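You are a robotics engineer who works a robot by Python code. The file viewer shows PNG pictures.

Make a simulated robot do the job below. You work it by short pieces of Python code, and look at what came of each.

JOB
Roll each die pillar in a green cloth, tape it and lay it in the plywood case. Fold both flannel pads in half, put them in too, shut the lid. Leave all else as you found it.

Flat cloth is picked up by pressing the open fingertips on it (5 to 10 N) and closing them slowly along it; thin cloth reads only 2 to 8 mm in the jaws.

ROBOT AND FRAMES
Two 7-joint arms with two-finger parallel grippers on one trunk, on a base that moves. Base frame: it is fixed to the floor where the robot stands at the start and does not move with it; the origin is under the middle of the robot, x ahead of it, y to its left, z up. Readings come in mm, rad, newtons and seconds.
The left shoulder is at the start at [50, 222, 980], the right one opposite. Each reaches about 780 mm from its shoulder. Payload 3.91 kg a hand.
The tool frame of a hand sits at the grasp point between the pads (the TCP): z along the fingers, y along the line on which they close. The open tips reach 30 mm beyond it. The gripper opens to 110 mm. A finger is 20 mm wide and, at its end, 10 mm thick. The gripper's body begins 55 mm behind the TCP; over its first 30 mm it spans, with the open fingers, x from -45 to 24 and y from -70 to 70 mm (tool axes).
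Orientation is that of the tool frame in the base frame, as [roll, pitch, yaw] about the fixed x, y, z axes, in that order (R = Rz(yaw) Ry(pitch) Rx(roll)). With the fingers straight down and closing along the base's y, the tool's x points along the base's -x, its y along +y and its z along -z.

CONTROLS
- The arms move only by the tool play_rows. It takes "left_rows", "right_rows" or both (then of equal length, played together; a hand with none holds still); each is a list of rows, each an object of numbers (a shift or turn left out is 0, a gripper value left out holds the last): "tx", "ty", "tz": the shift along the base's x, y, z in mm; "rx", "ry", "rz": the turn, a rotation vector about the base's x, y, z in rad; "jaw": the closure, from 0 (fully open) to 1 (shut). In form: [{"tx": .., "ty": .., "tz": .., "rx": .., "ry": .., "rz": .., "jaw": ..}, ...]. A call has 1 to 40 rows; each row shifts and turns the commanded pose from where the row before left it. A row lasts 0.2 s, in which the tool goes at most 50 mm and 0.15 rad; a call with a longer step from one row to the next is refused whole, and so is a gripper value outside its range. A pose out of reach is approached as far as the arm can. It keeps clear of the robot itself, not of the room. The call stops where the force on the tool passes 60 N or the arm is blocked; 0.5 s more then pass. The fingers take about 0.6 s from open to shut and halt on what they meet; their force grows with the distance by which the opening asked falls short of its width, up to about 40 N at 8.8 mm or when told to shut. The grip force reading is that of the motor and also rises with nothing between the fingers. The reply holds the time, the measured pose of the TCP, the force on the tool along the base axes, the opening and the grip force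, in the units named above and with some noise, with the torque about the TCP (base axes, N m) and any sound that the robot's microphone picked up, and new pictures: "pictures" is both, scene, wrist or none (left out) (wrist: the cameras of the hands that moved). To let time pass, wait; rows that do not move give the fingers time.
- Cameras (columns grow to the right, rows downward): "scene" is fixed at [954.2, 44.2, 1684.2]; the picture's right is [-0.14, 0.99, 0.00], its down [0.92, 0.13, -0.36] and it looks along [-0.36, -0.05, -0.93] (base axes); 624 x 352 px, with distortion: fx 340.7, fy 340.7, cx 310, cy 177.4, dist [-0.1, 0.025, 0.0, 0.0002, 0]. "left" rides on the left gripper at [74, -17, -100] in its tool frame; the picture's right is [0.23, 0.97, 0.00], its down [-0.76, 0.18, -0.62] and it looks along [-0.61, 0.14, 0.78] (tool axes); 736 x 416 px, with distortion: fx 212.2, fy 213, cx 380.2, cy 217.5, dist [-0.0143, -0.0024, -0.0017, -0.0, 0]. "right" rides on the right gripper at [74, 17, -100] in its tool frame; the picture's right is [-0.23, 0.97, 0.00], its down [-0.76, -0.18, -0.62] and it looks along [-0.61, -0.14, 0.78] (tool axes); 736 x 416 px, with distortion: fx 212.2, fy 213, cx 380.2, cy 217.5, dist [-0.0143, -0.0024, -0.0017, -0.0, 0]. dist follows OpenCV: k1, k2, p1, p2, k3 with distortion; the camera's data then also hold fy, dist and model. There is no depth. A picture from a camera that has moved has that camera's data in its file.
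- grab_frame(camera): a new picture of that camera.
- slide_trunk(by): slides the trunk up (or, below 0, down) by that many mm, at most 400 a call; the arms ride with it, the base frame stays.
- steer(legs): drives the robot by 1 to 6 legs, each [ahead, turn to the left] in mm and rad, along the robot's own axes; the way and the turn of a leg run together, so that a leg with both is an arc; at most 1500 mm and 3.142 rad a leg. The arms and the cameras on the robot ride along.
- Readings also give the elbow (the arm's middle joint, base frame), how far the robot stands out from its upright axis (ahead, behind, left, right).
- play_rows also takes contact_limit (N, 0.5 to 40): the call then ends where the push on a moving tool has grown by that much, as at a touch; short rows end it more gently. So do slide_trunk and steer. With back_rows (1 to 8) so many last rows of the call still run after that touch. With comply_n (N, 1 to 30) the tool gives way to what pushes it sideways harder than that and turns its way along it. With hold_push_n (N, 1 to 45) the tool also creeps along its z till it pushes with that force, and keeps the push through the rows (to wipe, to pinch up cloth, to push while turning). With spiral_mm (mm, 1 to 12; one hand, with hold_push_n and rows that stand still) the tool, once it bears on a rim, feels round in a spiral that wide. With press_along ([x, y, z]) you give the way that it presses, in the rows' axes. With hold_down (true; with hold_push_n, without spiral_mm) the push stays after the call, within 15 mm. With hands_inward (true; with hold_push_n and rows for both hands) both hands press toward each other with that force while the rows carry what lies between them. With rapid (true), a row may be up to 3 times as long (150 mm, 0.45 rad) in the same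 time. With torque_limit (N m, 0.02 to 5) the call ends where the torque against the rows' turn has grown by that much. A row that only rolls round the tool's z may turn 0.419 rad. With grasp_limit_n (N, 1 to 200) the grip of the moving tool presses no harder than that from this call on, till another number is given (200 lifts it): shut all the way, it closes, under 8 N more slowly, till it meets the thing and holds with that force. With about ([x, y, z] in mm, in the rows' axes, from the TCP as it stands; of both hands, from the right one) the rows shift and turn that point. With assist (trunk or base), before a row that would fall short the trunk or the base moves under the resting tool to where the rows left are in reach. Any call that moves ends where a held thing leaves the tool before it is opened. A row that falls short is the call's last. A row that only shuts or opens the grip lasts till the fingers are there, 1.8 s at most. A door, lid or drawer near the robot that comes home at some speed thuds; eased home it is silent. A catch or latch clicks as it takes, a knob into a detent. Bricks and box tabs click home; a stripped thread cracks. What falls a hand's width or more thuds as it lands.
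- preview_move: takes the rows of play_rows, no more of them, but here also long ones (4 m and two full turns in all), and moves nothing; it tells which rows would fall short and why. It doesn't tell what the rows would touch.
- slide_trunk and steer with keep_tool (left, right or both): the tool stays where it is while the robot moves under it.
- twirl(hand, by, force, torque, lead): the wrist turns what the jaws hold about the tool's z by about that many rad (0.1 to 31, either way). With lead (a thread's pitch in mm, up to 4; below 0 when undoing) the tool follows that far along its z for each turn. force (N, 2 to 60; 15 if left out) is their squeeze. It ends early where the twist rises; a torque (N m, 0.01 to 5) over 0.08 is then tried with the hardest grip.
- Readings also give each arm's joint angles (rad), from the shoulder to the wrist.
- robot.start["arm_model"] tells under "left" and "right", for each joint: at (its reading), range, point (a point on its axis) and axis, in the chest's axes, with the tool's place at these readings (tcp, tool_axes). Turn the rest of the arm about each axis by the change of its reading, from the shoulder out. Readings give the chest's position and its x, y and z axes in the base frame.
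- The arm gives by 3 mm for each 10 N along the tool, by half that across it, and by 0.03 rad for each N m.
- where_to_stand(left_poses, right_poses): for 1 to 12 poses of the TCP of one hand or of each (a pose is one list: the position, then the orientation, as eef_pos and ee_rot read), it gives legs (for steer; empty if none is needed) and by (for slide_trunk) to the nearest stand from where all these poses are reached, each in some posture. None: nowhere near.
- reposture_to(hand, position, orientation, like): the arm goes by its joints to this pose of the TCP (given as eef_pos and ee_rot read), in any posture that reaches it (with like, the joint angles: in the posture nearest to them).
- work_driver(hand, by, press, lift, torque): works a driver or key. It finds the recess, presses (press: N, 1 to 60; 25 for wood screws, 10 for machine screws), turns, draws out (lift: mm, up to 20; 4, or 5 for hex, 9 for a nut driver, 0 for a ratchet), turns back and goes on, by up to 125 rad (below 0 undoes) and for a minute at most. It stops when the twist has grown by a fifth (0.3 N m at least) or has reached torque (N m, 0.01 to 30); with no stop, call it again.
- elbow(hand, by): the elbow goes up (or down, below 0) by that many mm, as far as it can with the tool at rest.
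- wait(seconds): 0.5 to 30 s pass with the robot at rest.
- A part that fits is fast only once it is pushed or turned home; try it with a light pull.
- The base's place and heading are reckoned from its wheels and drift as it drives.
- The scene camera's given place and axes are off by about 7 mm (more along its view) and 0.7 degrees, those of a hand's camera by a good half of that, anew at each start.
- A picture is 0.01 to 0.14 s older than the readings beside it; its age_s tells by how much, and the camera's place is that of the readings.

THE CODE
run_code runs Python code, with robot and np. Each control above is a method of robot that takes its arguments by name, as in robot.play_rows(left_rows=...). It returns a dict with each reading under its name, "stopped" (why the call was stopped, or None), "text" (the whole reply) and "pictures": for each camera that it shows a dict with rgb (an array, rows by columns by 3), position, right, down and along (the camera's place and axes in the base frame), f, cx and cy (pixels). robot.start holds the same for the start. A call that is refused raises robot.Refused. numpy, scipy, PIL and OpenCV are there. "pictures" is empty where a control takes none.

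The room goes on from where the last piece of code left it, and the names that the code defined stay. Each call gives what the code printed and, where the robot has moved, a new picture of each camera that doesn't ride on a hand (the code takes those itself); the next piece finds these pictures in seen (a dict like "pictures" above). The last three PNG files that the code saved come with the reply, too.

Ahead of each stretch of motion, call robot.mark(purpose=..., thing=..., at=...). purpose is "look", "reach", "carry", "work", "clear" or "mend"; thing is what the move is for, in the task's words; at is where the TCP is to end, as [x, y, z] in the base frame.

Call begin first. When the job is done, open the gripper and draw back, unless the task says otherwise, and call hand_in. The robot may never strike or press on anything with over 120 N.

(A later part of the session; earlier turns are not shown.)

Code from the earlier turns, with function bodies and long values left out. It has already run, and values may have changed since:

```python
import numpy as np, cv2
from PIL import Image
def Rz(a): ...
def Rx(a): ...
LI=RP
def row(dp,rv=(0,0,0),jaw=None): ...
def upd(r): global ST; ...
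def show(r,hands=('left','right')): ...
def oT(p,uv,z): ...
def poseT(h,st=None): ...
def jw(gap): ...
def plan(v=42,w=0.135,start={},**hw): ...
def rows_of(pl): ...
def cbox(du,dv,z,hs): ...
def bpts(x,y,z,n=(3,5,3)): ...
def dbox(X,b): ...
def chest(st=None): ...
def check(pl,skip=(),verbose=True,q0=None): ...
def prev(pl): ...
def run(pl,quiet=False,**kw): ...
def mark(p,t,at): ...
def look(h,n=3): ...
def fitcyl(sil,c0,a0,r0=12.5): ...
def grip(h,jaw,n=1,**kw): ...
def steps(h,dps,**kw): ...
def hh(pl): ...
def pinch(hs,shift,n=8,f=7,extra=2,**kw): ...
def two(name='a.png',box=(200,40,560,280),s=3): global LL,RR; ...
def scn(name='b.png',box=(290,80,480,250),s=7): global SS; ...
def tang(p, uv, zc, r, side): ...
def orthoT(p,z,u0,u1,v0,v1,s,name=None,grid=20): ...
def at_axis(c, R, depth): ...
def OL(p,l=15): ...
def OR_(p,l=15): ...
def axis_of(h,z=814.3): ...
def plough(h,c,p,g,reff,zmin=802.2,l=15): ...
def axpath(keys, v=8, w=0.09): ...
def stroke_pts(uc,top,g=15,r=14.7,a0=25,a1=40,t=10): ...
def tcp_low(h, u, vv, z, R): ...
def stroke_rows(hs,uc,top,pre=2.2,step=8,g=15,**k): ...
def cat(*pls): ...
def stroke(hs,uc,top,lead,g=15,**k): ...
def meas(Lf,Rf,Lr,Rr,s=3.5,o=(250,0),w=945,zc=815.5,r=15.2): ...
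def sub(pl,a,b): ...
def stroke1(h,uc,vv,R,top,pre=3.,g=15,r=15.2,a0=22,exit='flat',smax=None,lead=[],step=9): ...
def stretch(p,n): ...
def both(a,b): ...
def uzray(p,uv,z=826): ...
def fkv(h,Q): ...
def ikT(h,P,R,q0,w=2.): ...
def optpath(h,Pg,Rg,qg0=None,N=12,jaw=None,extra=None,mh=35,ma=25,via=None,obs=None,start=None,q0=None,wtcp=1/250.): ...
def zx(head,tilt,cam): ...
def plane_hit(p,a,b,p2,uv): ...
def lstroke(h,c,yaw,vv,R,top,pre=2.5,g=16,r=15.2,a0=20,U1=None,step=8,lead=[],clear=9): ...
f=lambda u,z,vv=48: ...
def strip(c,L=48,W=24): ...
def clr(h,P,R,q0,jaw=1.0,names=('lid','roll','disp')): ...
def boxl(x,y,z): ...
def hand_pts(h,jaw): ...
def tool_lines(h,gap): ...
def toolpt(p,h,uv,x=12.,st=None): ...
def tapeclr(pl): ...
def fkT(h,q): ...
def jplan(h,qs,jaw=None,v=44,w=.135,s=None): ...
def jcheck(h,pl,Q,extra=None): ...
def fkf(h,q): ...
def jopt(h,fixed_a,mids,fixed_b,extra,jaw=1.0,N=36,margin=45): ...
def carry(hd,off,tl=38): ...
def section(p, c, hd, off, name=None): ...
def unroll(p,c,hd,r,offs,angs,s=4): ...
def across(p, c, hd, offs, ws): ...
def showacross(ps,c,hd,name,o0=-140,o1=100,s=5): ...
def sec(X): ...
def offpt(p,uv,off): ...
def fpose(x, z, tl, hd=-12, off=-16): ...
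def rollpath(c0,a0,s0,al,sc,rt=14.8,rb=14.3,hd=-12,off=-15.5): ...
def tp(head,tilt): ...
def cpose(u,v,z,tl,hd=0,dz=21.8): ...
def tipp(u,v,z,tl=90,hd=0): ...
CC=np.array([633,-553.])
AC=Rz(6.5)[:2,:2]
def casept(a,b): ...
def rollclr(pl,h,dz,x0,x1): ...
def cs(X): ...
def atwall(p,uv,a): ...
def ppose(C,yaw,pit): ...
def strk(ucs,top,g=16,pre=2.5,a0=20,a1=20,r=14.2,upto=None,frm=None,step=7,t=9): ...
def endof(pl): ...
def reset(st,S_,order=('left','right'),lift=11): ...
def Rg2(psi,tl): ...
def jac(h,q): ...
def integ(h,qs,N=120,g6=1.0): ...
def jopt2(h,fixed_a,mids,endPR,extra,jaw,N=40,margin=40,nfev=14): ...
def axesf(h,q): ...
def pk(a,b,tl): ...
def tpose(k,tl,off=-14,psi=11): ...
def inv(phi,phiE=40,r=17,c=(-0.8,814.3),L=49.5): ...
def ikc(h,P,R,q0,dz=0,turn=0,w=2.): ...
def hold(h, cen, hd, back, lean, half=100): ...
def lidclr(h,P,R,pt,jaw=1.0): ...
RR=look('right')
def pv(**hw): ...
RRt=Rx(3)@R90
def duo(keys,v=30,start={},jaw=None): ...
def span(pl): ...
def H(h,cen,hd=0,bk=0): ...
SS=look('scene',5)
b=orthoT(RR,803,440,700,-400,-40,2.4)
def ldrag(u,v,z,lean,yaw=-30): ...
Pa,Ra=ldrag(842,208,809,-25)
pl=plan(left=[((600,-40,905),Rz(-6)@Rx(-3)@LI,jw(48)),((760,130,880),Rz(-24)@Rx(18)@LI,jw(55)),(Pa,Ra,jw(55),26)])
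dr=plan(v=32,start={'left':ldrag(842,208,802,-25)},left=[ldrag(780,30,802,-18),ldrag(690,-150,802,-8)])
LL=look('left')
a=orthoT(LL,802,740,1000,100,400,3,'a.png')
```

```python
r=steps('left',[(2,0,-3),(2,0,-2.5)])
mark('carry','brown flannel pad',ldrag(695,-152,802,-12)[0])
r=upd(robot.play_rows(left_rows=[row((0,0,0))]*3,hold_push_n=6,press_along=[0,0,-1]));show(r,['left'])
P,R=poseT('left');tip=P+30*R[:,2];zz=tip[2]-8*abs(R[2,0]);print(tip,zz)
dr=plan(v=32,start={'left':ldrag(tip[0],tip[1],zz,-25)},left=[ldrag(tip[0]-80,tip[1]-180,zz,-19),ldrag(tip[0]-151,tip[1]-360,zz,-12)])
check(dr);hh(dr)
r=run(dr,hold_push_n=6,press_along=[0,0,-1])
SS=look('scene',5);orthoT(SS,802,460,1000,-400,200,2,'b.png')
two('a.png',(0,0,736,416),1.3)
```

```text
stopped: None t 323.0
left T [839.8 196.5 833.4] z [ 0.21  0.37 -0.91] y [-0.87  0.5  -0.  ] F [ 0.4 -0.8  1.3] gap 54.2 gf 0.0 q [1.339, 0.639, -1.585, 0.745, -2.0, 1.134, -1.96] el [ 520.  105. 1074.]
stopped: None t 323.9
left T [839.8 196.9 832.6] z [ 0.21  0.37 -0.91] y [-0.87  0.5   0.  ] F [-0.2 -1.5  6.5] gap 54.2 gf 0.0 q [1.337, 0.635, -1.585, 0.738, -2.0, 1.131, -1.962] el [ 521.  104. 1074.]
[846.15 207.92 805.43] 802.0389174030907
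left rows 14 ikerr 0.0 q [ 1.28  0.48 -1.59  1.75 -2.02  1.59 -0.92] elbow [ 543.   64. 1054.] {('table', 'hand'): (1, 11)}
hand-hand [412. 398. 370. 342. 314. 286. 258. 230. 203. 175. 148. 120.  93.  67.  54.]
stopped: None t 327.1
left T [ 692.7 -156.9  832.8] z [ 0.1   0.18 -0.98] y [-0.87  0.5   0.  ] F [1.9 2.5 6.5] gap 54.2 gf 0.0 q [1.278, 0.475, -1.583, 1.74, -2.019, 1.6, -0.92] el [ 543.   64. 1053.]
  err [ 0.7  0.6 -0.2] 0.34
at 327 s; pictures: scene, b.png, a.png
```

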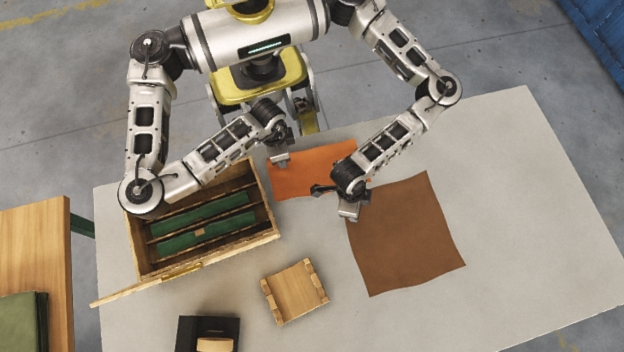

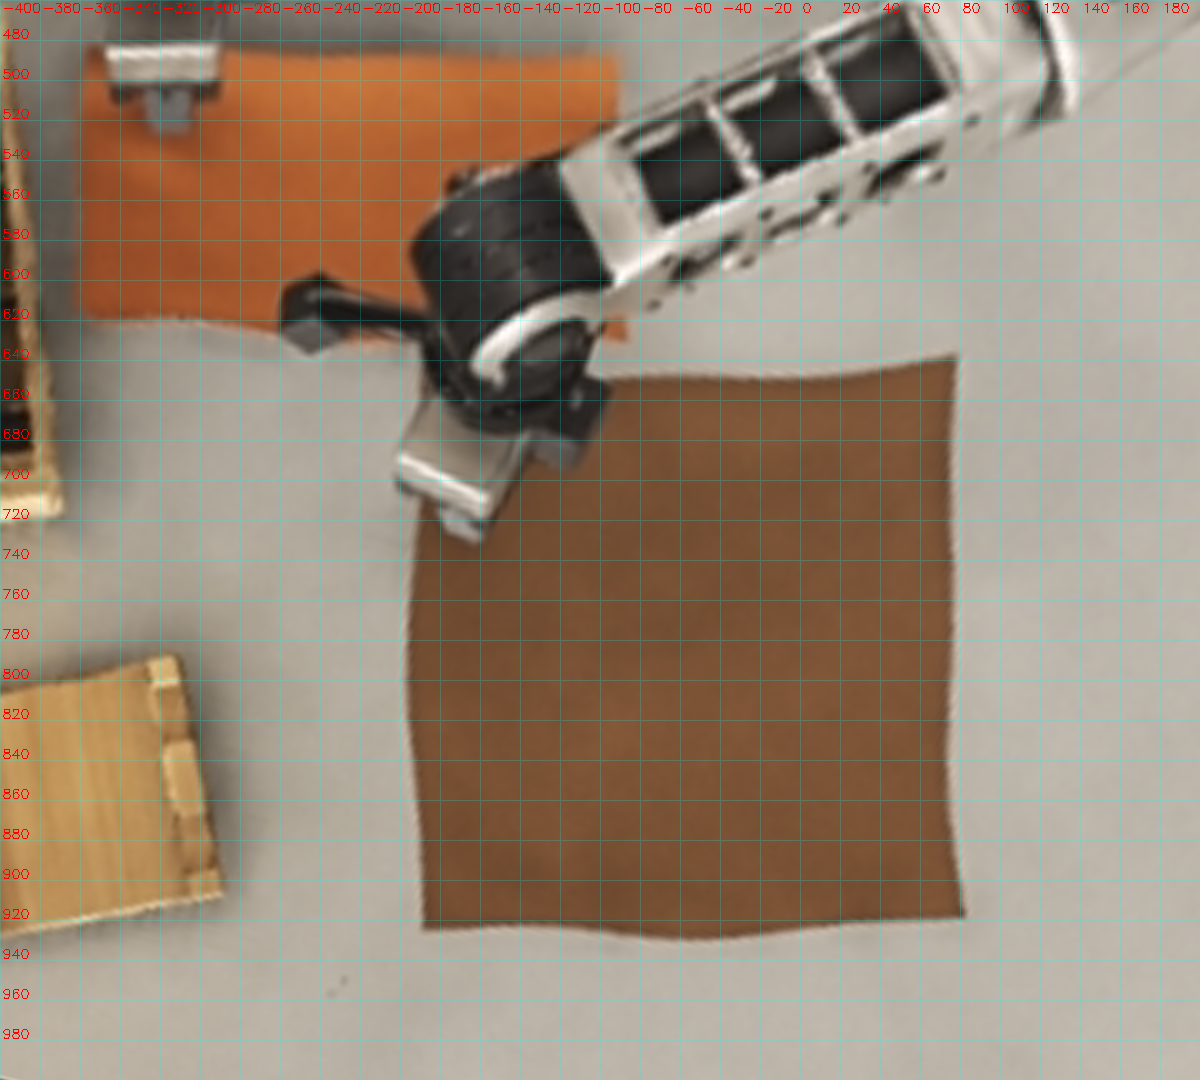

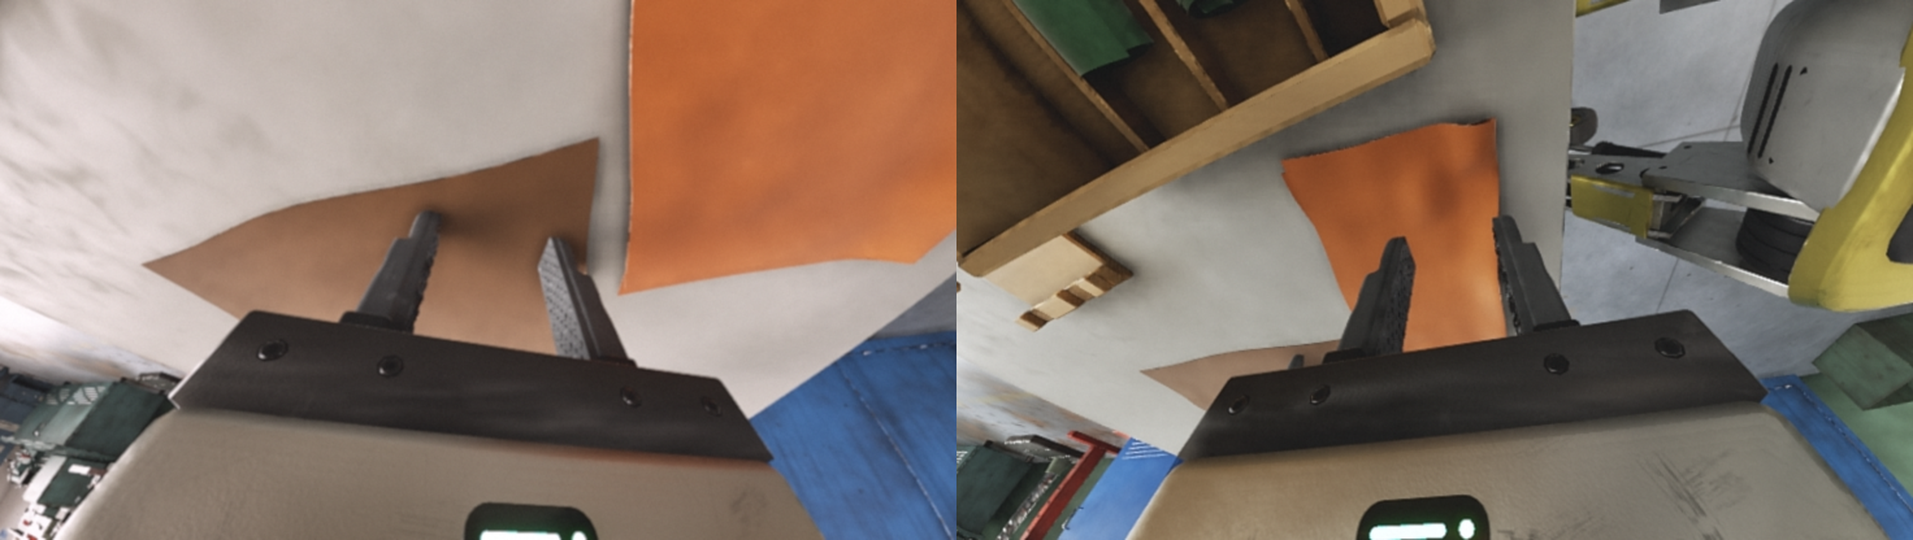

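```python
U2,V2=783,-60;HALF=100
Pl,Rl=H('left',(U2,V2,828));Pr,Rr=H('right',(U2,V2,826))
P0,R0_=poseT('left')
pl=plan(left=[(P0+[0,2,14],R0_,jw(54),14),((742,-50,872),Rz(-14)@Rx(0)@LI,jw(47)),(Pl,Rl,jw(42),30)],
        right=[((560,-305,900),RRt,jw(42),17),((700,-222,900),RRt,jw(42),38),(Pr,Rr,jw(42),28)])
check(pl);hh(pl);prev(pl)
```

```text
left rows 12 ikerr 0.0 q [ 1.27  0.73 -1.32  1.1  -1.62  1.47 -1.35] elbow [ 499.  125. 1067.] {('table', 'hand'): (1, 0)}
right rows 12 ikerr 0.0 q [ 1.4  -0.24 -1.6   0.66  1.49 -1.4  -0.55] elbow [ 617. -404. 1083.] {('lid', 'arm'): (31, 10), ('table', 'hand'): (25, 12)}
hand-hand [55. 51. 41. 44. 60. 72. 75. 69. 72. 78. 83. 89. 92.]
every row is in reach
at 327 s; pictures: scene
```

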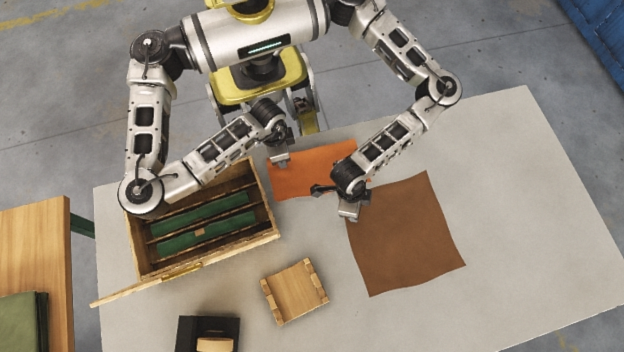

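```python
mark('reach','brown flannel pad, middle line',H('right',(U2,V2,802))[0])
r=run(pl)
LL=look('left');RR=look('right')
a=orthoT(LL,802,600,960,-240,120,2.4);b=orthoT(RR,802,600,960,-240,120,2.4)
Image.fromarray(np.hstack([a,b])).save('b.png')
```

```text
stopped: None t 329.9
left T [782.2  45.6 855.6] z [ 0.   -0.18 -0.98] y [-1. -0. -0.] F [ 0.7 -0.1  0.2] gap 44.1 gf 0.0 q [1.264, 0.737, -1.318, 1.107, -1.616, 1.464, -1.354] el [ 498.  126. 1065.]
right T [ 782.4 -160.9  855.9] z [-0.01  0.05 -1.  ] y [-1.   -0.    0.01] F [-0.8 -0.1  0.7] gap 43.0 gf 0.1 q [1.395, -0.237, -1.578, 0.654, 1.473, -1.414, -0.562] el [ 616. -404. 1081.]
  err [-0.8  0.4 -1.9] 0.38
  err [-0.6  0.6 -0.1] 0.39
at 330 s; pictures: scene, b.png
```

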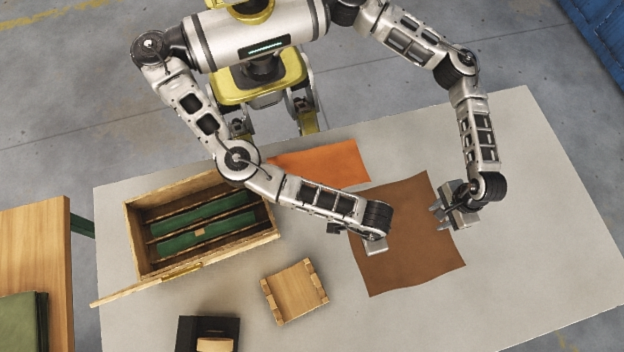

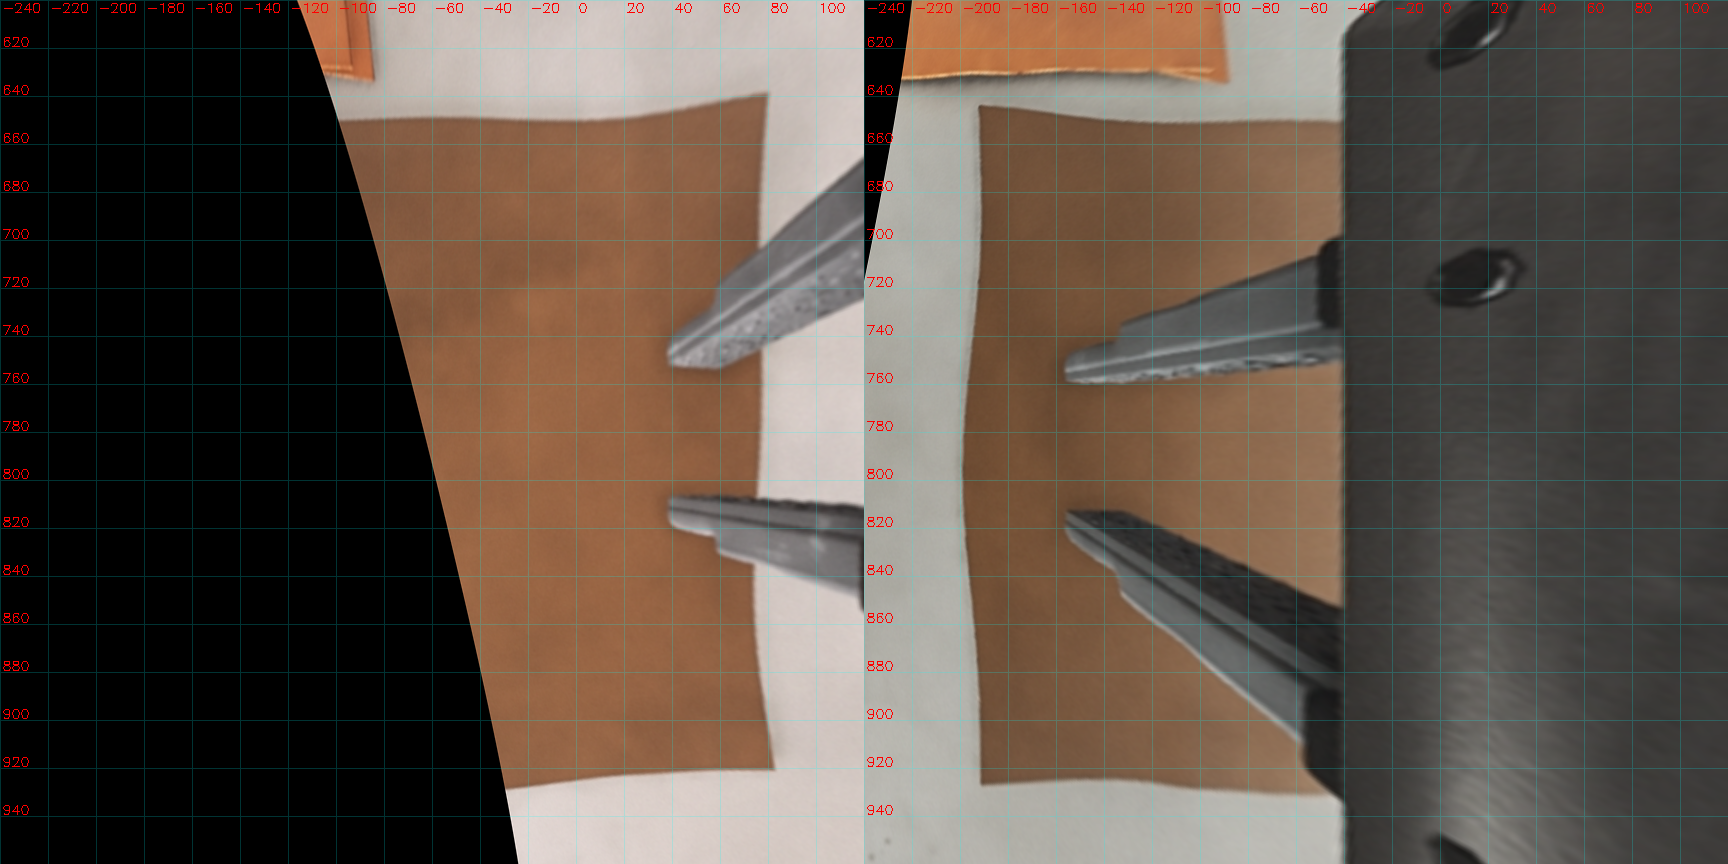

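```python
U2,V2=784.7,-59
Pl,Rl=H('left',(U2-1.2,V2,805));Pr,Rr=H('right',(U2+1.2,V2,803.8))
pl=plan(left=[(Pl,Rl,None,9)],right=[(Pr,Rr,None,9)])
r=run(pl)
mark('work','brown flannel pad, pinch its middle line',Pr)
r=upd(robot.play_rows(left_rows=[row((0,0,0))]*3,right_rows=[row((0,0,0))]*3,hold_push_n=7));show(r)
r=pinch(['left','right'],(0,0,0),n=9,f=7)
two('a.png',(100,20,636,330),1.8)
```

```text
stopped: None t 331.0
left T [784.   44.8 834.1] z [-0.   -0.17 -0.99] y [-1.  0.  0.] F [1.7 0.6 1.7] gap 44.1 gf 0.1 q [1.236, 0.707, -1.332, 1.061, -1.635, 1.431, -1.372] el [ 501.  119. 1057.]
right T [ 786.4 -161.5  833.4] z [ 0.    0.05 -1.  ] y [-1. -0. -0.] F [ 1.  -0.4 -0.2] gap 43.0 gf 0.0 q [1.353, -0.269, -1.588, 0.576, 1.449, -1.374, -0.604] el [ 610. -396. 1070.]
  err [ 0.5 -1.4 -0.4] 0.43
  err [ 0.5 -0.9 -0.4] 0.29
stopped: None t 332.1
left T [783.6  44.7 832.5] z [ 0.   -0.17 -0.99] y [-1. -0. -0.] F [1.9 0.9 4.9] gap 42.0 gf 0.0 q [1.23, 0.707, -1.332, 1.063, -1.637, 1.422, -1.372] el [ 500.  120. 1056.]
right T [ 786.6 -161.   832. ] z [ 0.    0.05 -1.  ] y [-1.    0.01 -0.  ] F [ 0.4 -1.   7.7] gap 40.2 gf 0.3 q [1.349, -0.284, -1.587, 0.545, 1.447, -1.372, -0.613] el [ 608. -392. 1069.]
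stopped: None t 345.5
left T [784.   44.  832.4] z [ 0.01 -0.17 -0.98] y [-1.    0.01 -0.01] F [3.2 0.7 7.5] gap 2.1 gf 40.0 q [1.227, 0.71, -1.328, 1.068, -1.637, 1.415, -1.379] el [ 500.  120. 1056.]
right T [ 786.5 -160.6  832.1] z [ 0.01  0.06 -1.  ] y [-1.   -0.   -0.01] F [ 0.4 -0.3  6.5] gap 2.1 gf 40.2 q [1.347, -0.276, -1.583, 0.56, 1.442, -1.368, -0.611] el [ 609. -393. 1069.]
at 346 s; pictures: scene, a.png
```

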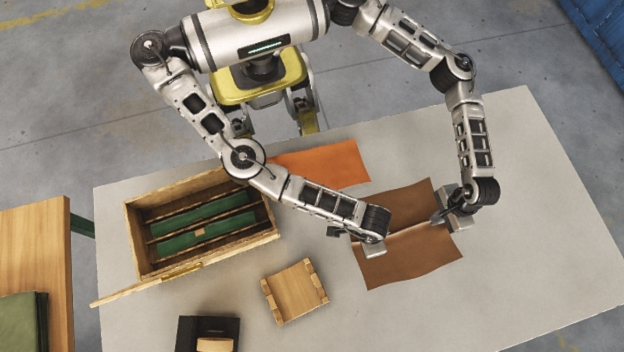

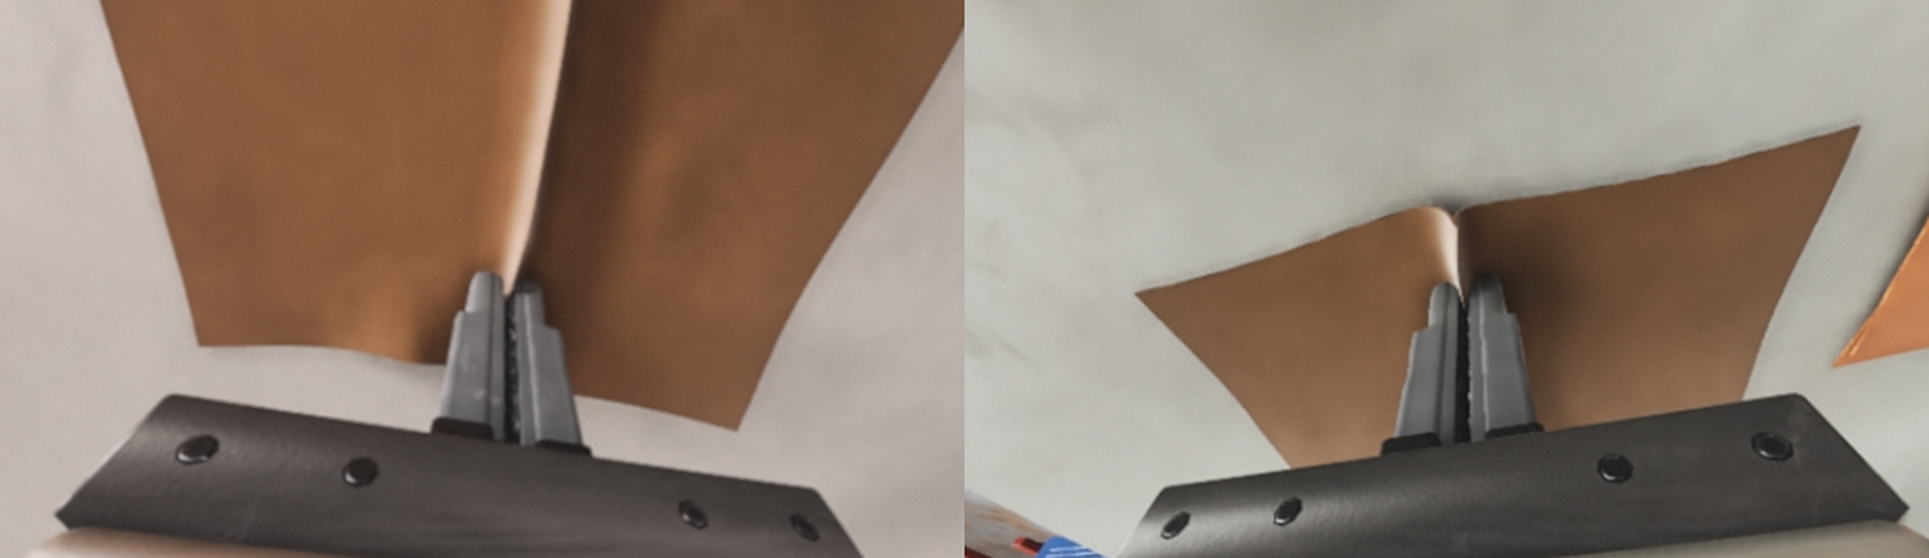

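```python
a=orthoT(LL,802,620,940,-240,120,2.4);b=orthoT(RR,802,620,940,-240,120,2.4)
Image.fromarray(np.hstack([a,b])).save('b.png')
SS=look('scene',5);orthoT(SS,802,620,940,-240,120,3,'c.png')
```

```text
at 346 s; pictures: b.png, c.png
```

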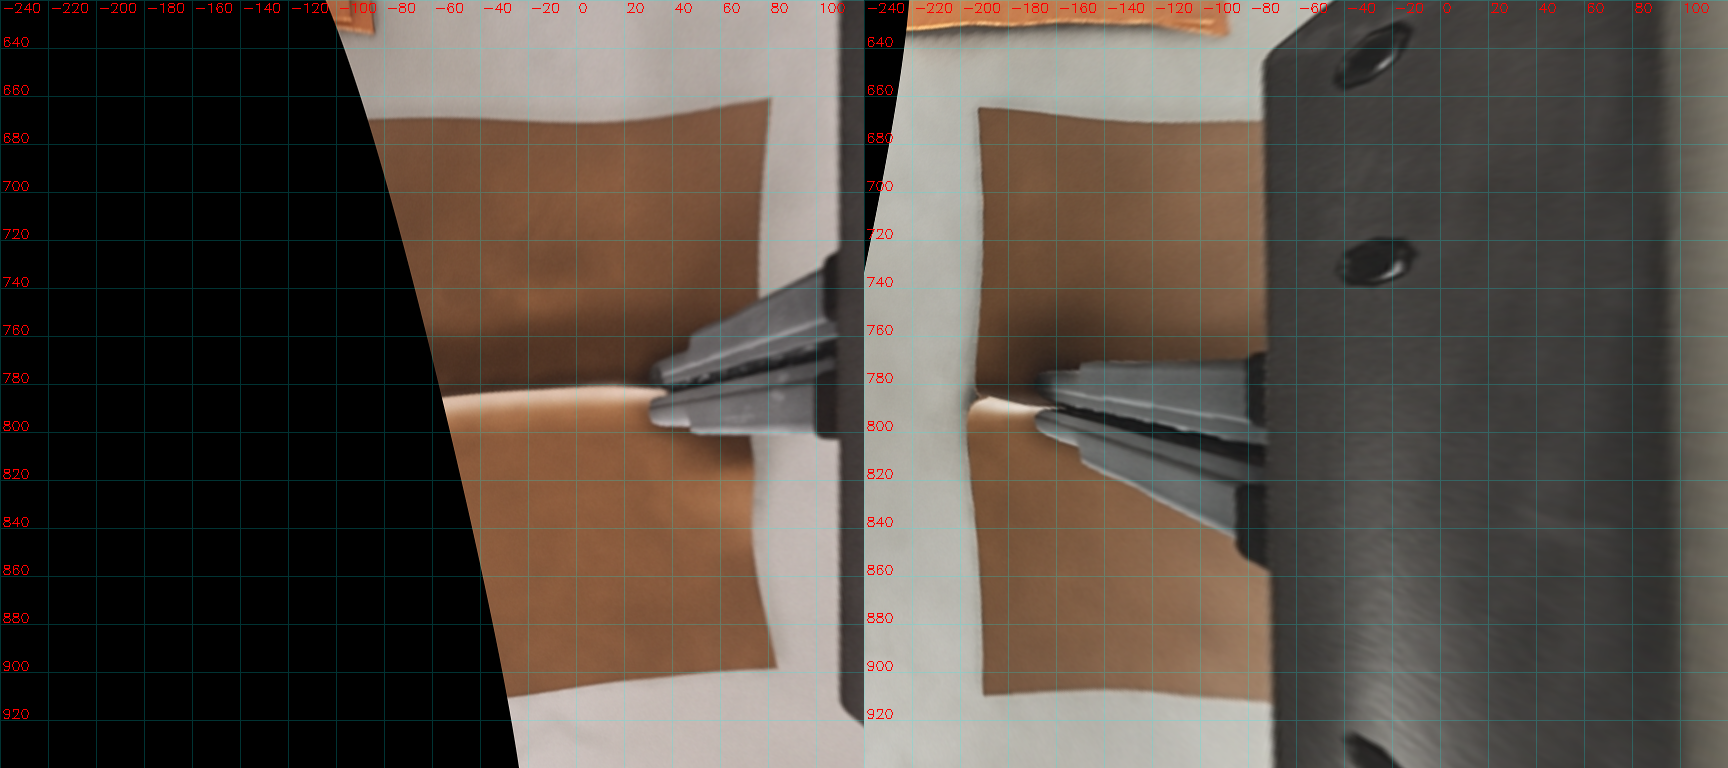

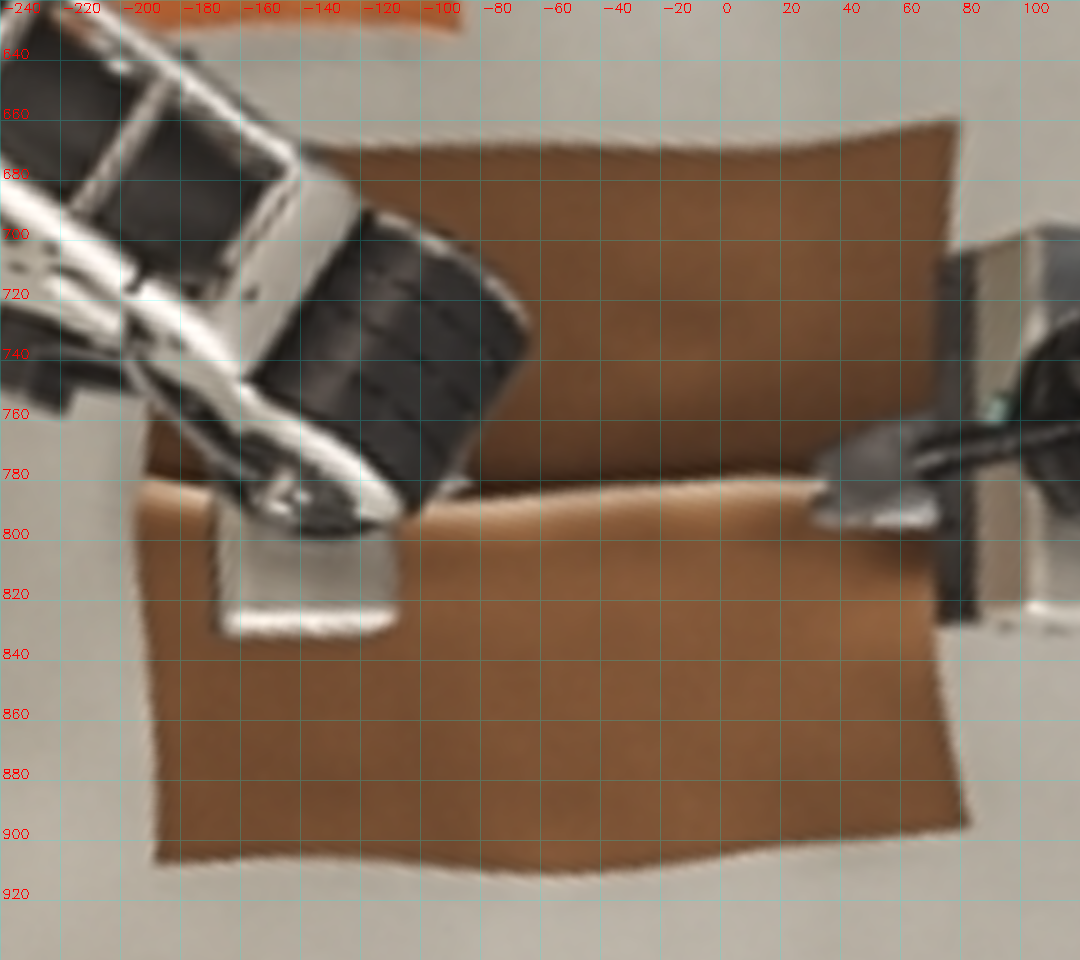

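```python
HALF=99
pl=duo([((U2,V2,835),0,0,18),((U2,V2-3,900),0,2,28),((U2-3,V2-8,940),0,6,22),((752,V2-18,922),0,10,20),((708,V2-28,880),0,10,24),((672,V2-34,838),0,7,22),((654,V2-36,812),0,4,14)])
span(pl);check(pl);prev(pl)
mark('work','fold the brown flannel pad in half',pl['right'][0][-1])
r=run(pl)
two('a.png',(0,0,736,416),1.3)
SS=look('scene',5);orthoT(SS,803,560,860,-280,120,3,'b.png')
```

```text
span [197.8 197.9 198.  198.  197.9 197.9 197.9 197.9 197.9 197.9 197.9 197.9 198.  198.  198.  198.  198.  198. ]
left rows 17 ikerr 0.0 q [ 1.11  1.13 -1.35  1.87 -1.71  1.28 -0.99] elbow [ 395.  190. 1072.] {('table', 'hand'): (1, 0)}
right rows 17 ikerr 0.0 q [ 1.37  0.07 -1.68  1.56  1.29 -1.41  0.07] elbow [ 638. -492. 1069.] {('table', 'hand'): (1, 0)}
every row is in reach
stopped: None t 349.3
left T [651.5   9.2 837.5] z [ 0.06 -0.17 -0.98] y [-1.   -0.   -0.06] F [ 0.3 -1.5  2. ] gap 2.1 gf 39.8 q [1.086, 1.127, -1.332, 1.864, -1.712, 1.288, -0.986] el [ 396.  191. 1068.]
right T [ 652.1 -195.9  837.6] z [ 0.07  0.05 -1.  ] y [-1.    0.01 -0.07] F [-1.2  1.6  1.5] gap 2.1 gf 39.9 q [1.36, 0.065, -1.682, 1.562, 1.283, -1.403, 0.082] el [ 638. -491. 1067.]
  err [-0.5  0.  -4. ] 0.59
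  err [ 0.2 -0.4 -4.3] 0.42
at 349 s; pictures: scene, a.png, b.png
```

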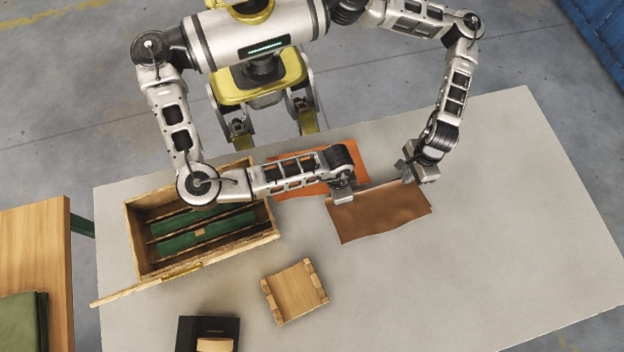

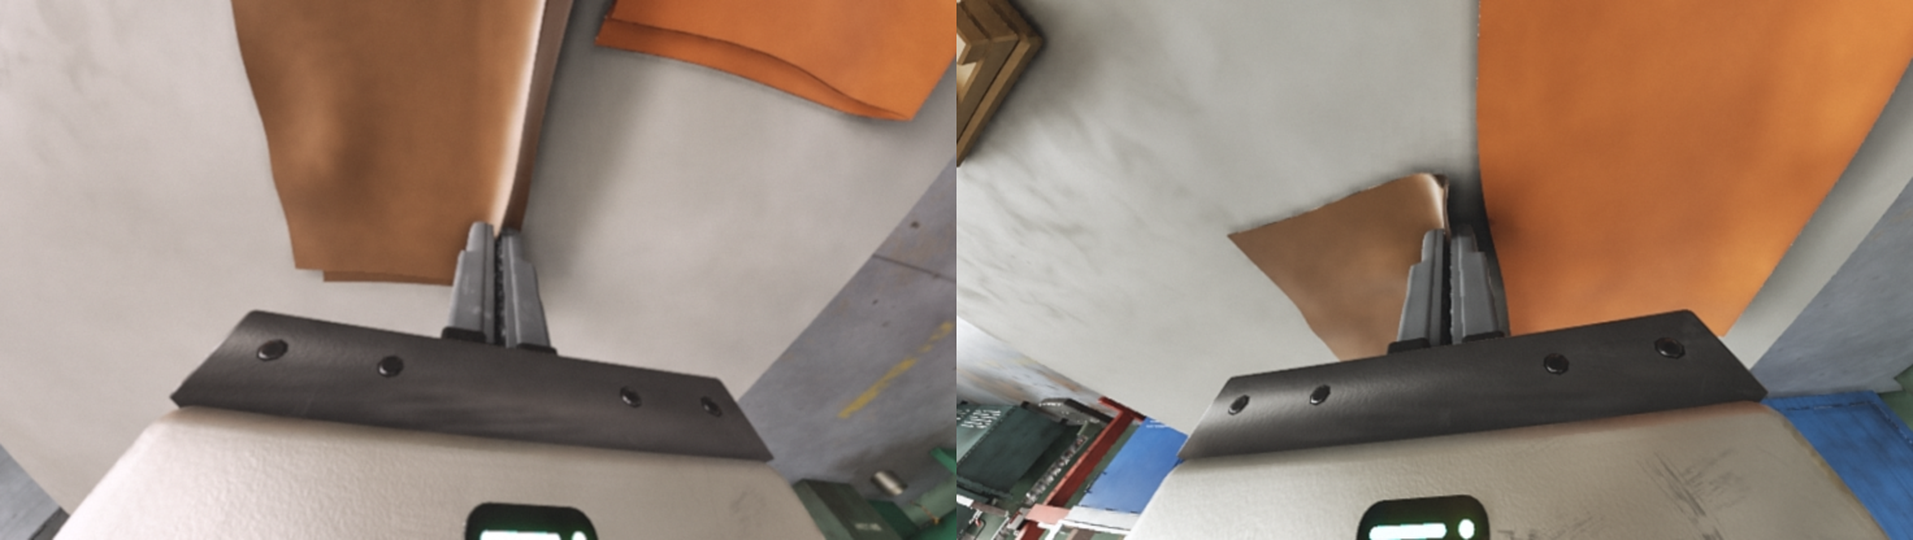

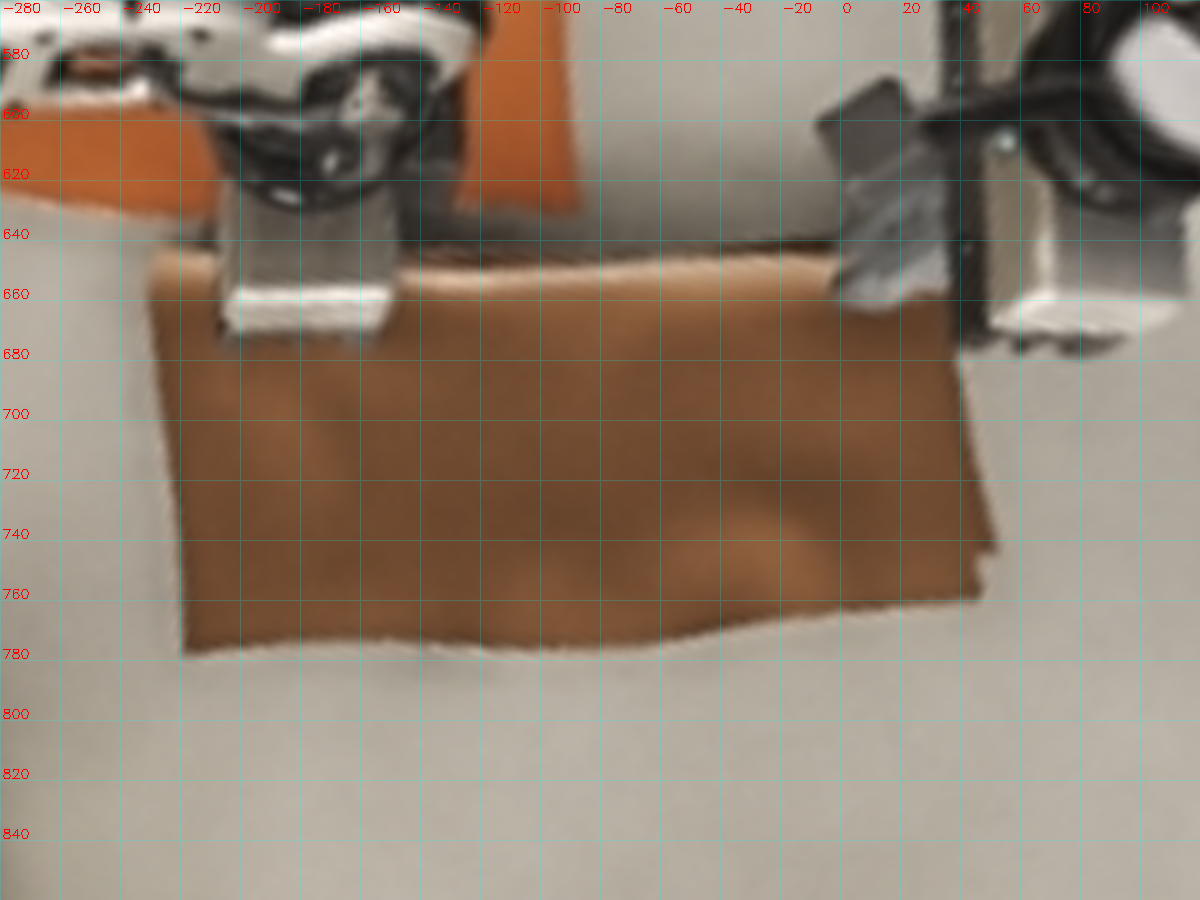

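```python
pl=duo([((664,-97,860),0,6,26),((668,-115,955),0,10,36),((652,-195,1030),1,12,38),((636,-330,1042),3,14,42),((638,-470,1042),5.5,16,42),((*casept(28,0),1030),6.5,19,34),((*casept(52,0),1003),6.5,22,22)])
span(pl);check(pl);hh(pl);prev(pl)
lay=duo([((*casept(66,0),965),6.5,22,16),((*casept(60,0),945),6.5,22,14),((*casept(25,0),925),6.5,20,18),((*casept(-15,0),892),6.5,16,18),((*casept(-42,0),866),6.5,11,15),((*casept(-52,0),853),6.5,8,10)],start=endof(pl))
span(lay);check(lay,q0=check(pl,verbose=False));prev(cat(pl,lay))
```

```text
span [198.5 198.4 198.2 197.9 197.8 197.8 197.7 197.6 197.7 197.9 198.2 198.5 198.7 198.8 198.9 198.9 198.8 198.3 198.  198.  198. ]
left rows 20 ikerr 0.0 q [ 1.72 -0.21 -1.46  1.53 -1.83  1.54  0.13] elbow [ 587. -133. 1176.] {('table', 'hand'): (5, 0)}
right rows 20 ikerr 0.0 q [ 1.57  1.64 -1.29  2.16  1.58 -1.45 -1.04] elbow [ 383. -822. 1137.] {('table', 'hand'): (6, 0)}
hand-hand [90. 90. 90. 90. 90. 90. 89. 89. 89. 90. 90. 90. 90. 90. 91. 91. 91. 90. 90. 90. 90.]
every row is in reach
span [198. 198. 198. 198. 198. 198. 198. 198. 198. 198. 198. 198. 198. 198. 198.]
left rows 14 ikerr 0.0 q [ 1.42 -0.25 -1.68  1.67 -1.92  1.4   0.37] elbow [ 586. -142. 1086.] {('front', 'hand'): (19, 14), ('wl', 'hand'): (30, 14)}
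right rows 14 ikerr 0.0 q [ 1.31  1.83 -1.6   2.33  1.39 -1.17 -1.04] elbow [ 329. -823. 1145.] {('front', 'hand'): (20, 14)}
every row is in reach
at 349 s; pictures: scene
```

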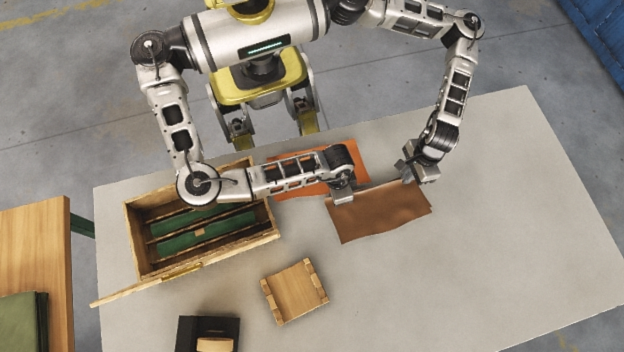

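```python
mark('carry','folded brown flannel pad into the case',lay['right'][0][-1])
r=run(pl)
two('a.png',(0,0,736,416),1.3)
scn('b.png',(90,120,300,300),5)
RRlid=RR;LLlid=LL;SSlid=SS
```

```text
stopped: None t 353.8
left T [ 662.3 -444.4 1029.7] z [ 0.38 -0.13 -0.91] y [-0.92 -0.1  -0.37] F [ 1.  -1.3  2.2] gap 2.1 gf 40.0 q [1.719, -0.213, -1.466, 1.525, -1.833, 1.541, 0.131] el [ 588. -133. 1178.]
right T [ 685.1 -648.2 1031. ] z [ 0.36  0.09 -0.93] y [-0.92 -0.11 -0.37] F [0.1 1.6 0.8] gap 2.1 gf 39.4 q [1.473, 1.639, -1.201, 2.162, 1.58, -1.44, -1.044] el [ 382. -822. 1141.]
  err [ 0.4  0.4 -0.7] 0.29
  err [0.2 0.1 0.2] 0.31
at 355 s; pictures: scene, a.png, b.png
```

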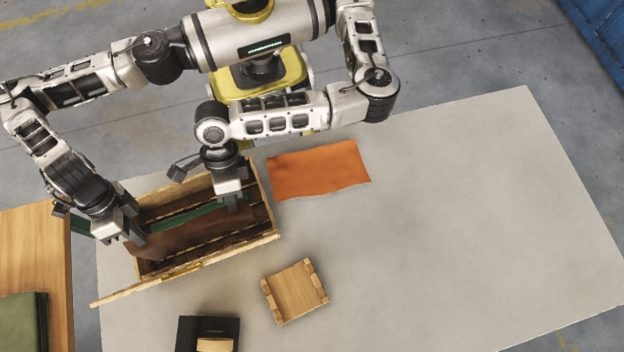

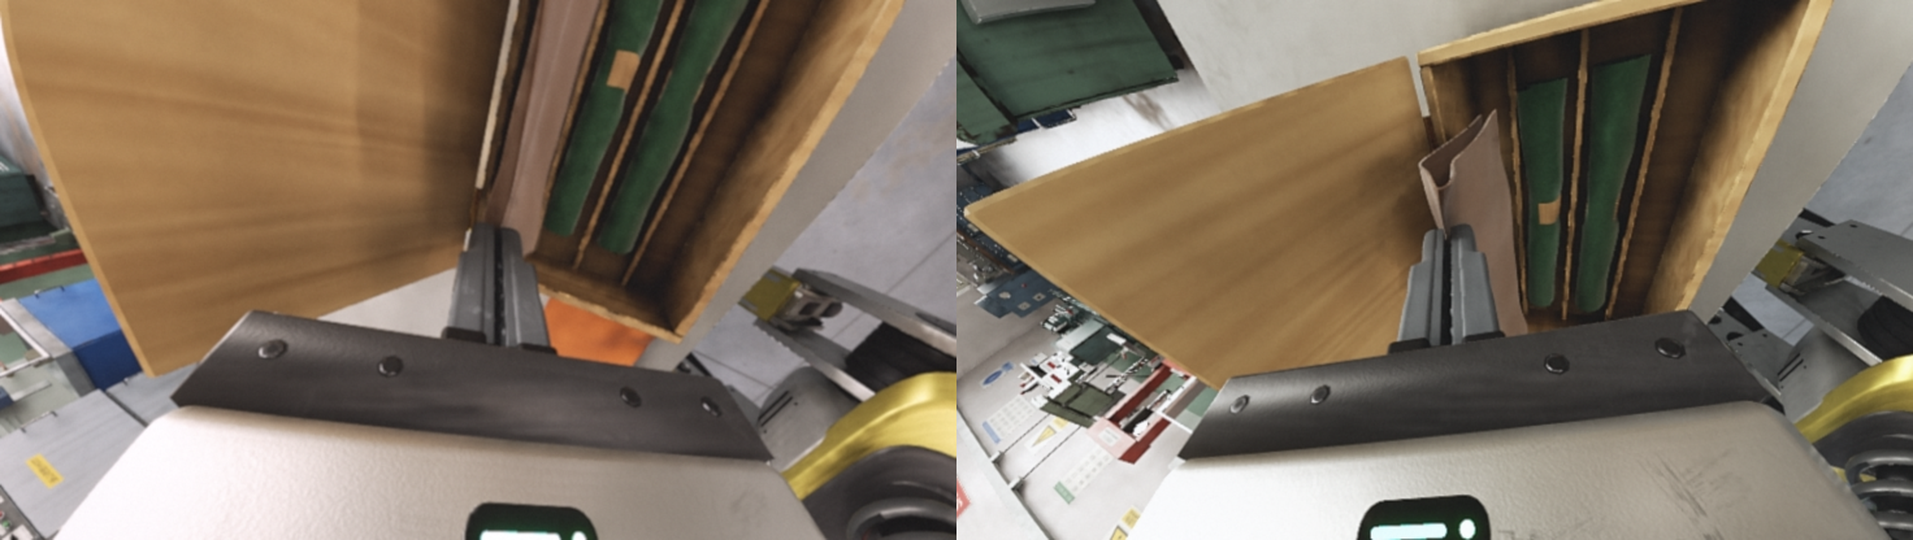

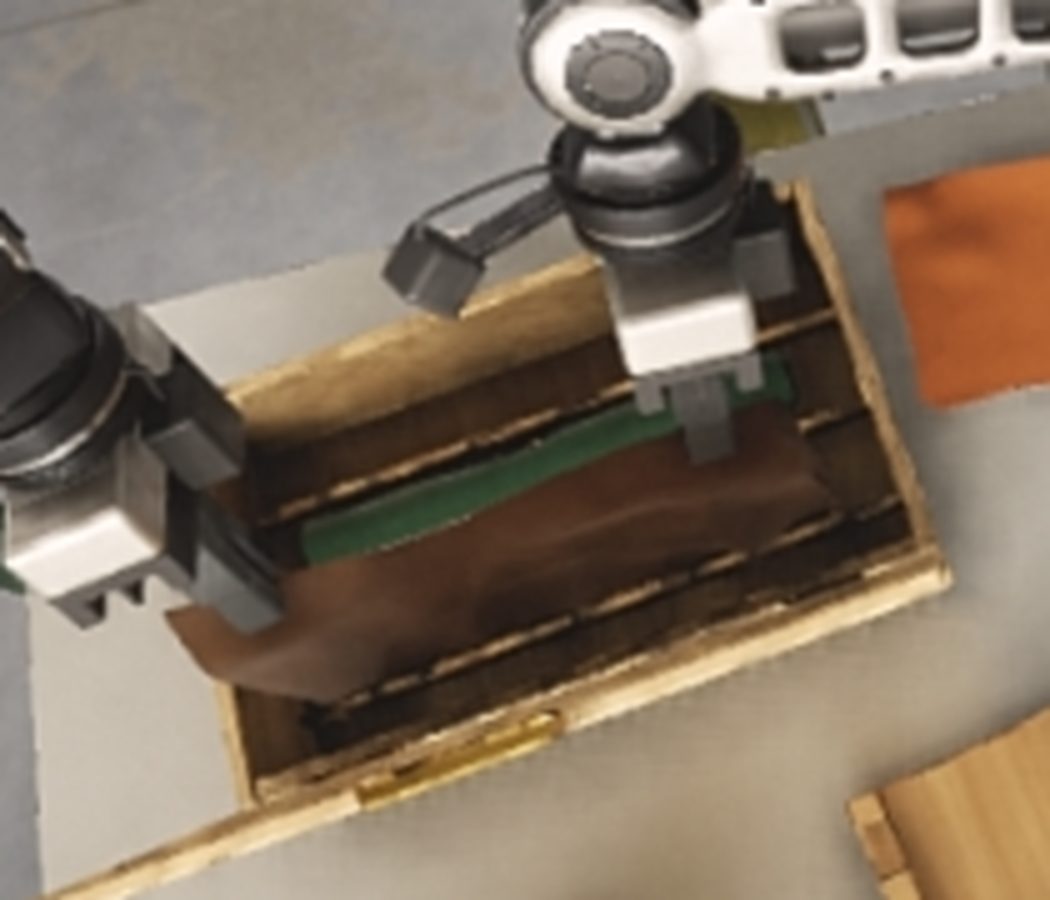

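```python
def onb(p,uv,b):
    A=oT(p,uv,900.);Bq=oT(p,uv,800.);ca,cb=np.r_[AC.T@(A[:2]-CC),A[2]],np.r_[AC.T@(Bq[:2]-CC),Bq[2]]
    t=(b-ca[1])/(cb[1]-ca[1]);return (ca+t*(cb-ca)).round(1)
for uv in ((414,85),(404,88)):
    print([cs(oT(RR,uv,z)) for z in (875,882,890)])
print(cs(oT(SS,(90+830/5,120+500/5),882)),cs(oT(SS,(90+335/5,120+700/5),882)))
```

```text
[array([  57.5, -131. ,  875. ]), array([  55.6, -132.4,  882. ]), array([  53.4, -133.9,  890. ])]
[array([  68.1, -129.8,  875. ]), array([  65.9, -131.2,  882. ]), array([  63.3, -132.8,  890. ])]
[ 61.3 132.7 882. ] [  68.8 -123.7  882. ]
at 355 s; pictures: none, as the robot has not moved
```

```python
lay=duo([((*casept(72,0),968),6.5,22,18),((*casept(66,0),946),6.5,22,14),((*casept(30,0),930),6.5,21,18),((*casept(-14,0),897),6.5,17,19),((*casept(-44,0),868),6.5,12,16),((*casept(-55,0),854),6.5,8,10)])
span(lay);check(lay);prev(lay)
r=run(lay)
two('a.png',(0,0,736,416),1.3)
scn('b.png',(90,120,300,300),5)
```

```text
span [198.4 198.3 198.1 198.  198.  198.  198.  198.  198.  198.  198.  198.  198.  198.  198. ]
left rows 14 ikerr 0.0 q [ 1.42 -0.25 -1.68  1.68 -1.92  1.4   0.38] elbow [ 585. -143. 1088.] {('lid', 'hand'): (44, 4), ('front', 'hand'): (17, 14), ('wl', 'hand'): (31, 14)}
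right rows 14 ikerr 0.0 q [ 1.21  1.84 -1.53  2.34  1.39 -1.14 -1.03] elbow [ 328. -822. 1155.] {('lid', 'hand'): (44, 4), ('front', 'hand'): (18, 14)}
every row is in reach
stopped: None t 358.5
left T [ 562.8 -456.   884.2] z [ 0.16 -0.16 -0.97] y [-0.98 -0.11 -0.14] F [2.4 0.7 2. ] gap 2.1 gf 39.8 q [1.426, -0.244, -1.681, 1.688, -1.92, 1.396, 0.379] el [ 586. -142. 1089.]
right T [ 585.1 -659.   883.8] z [ 0.14  0.07 -0.99] y [-0.98 -0.12 -0.14] F [-0.6  0.   1.4] gap 2.1 gf 39.5 q [1.262, 1.843, -1.567, 2.346, 1.396, -1.154, -1.044] el [ 326. -822. 1150.]
  err [0.3 0.2 0.9] 0.48
  err [-0.5  0.7  0.1] 0.35
at 359 s; pictures: scene, a.png, b.png
```

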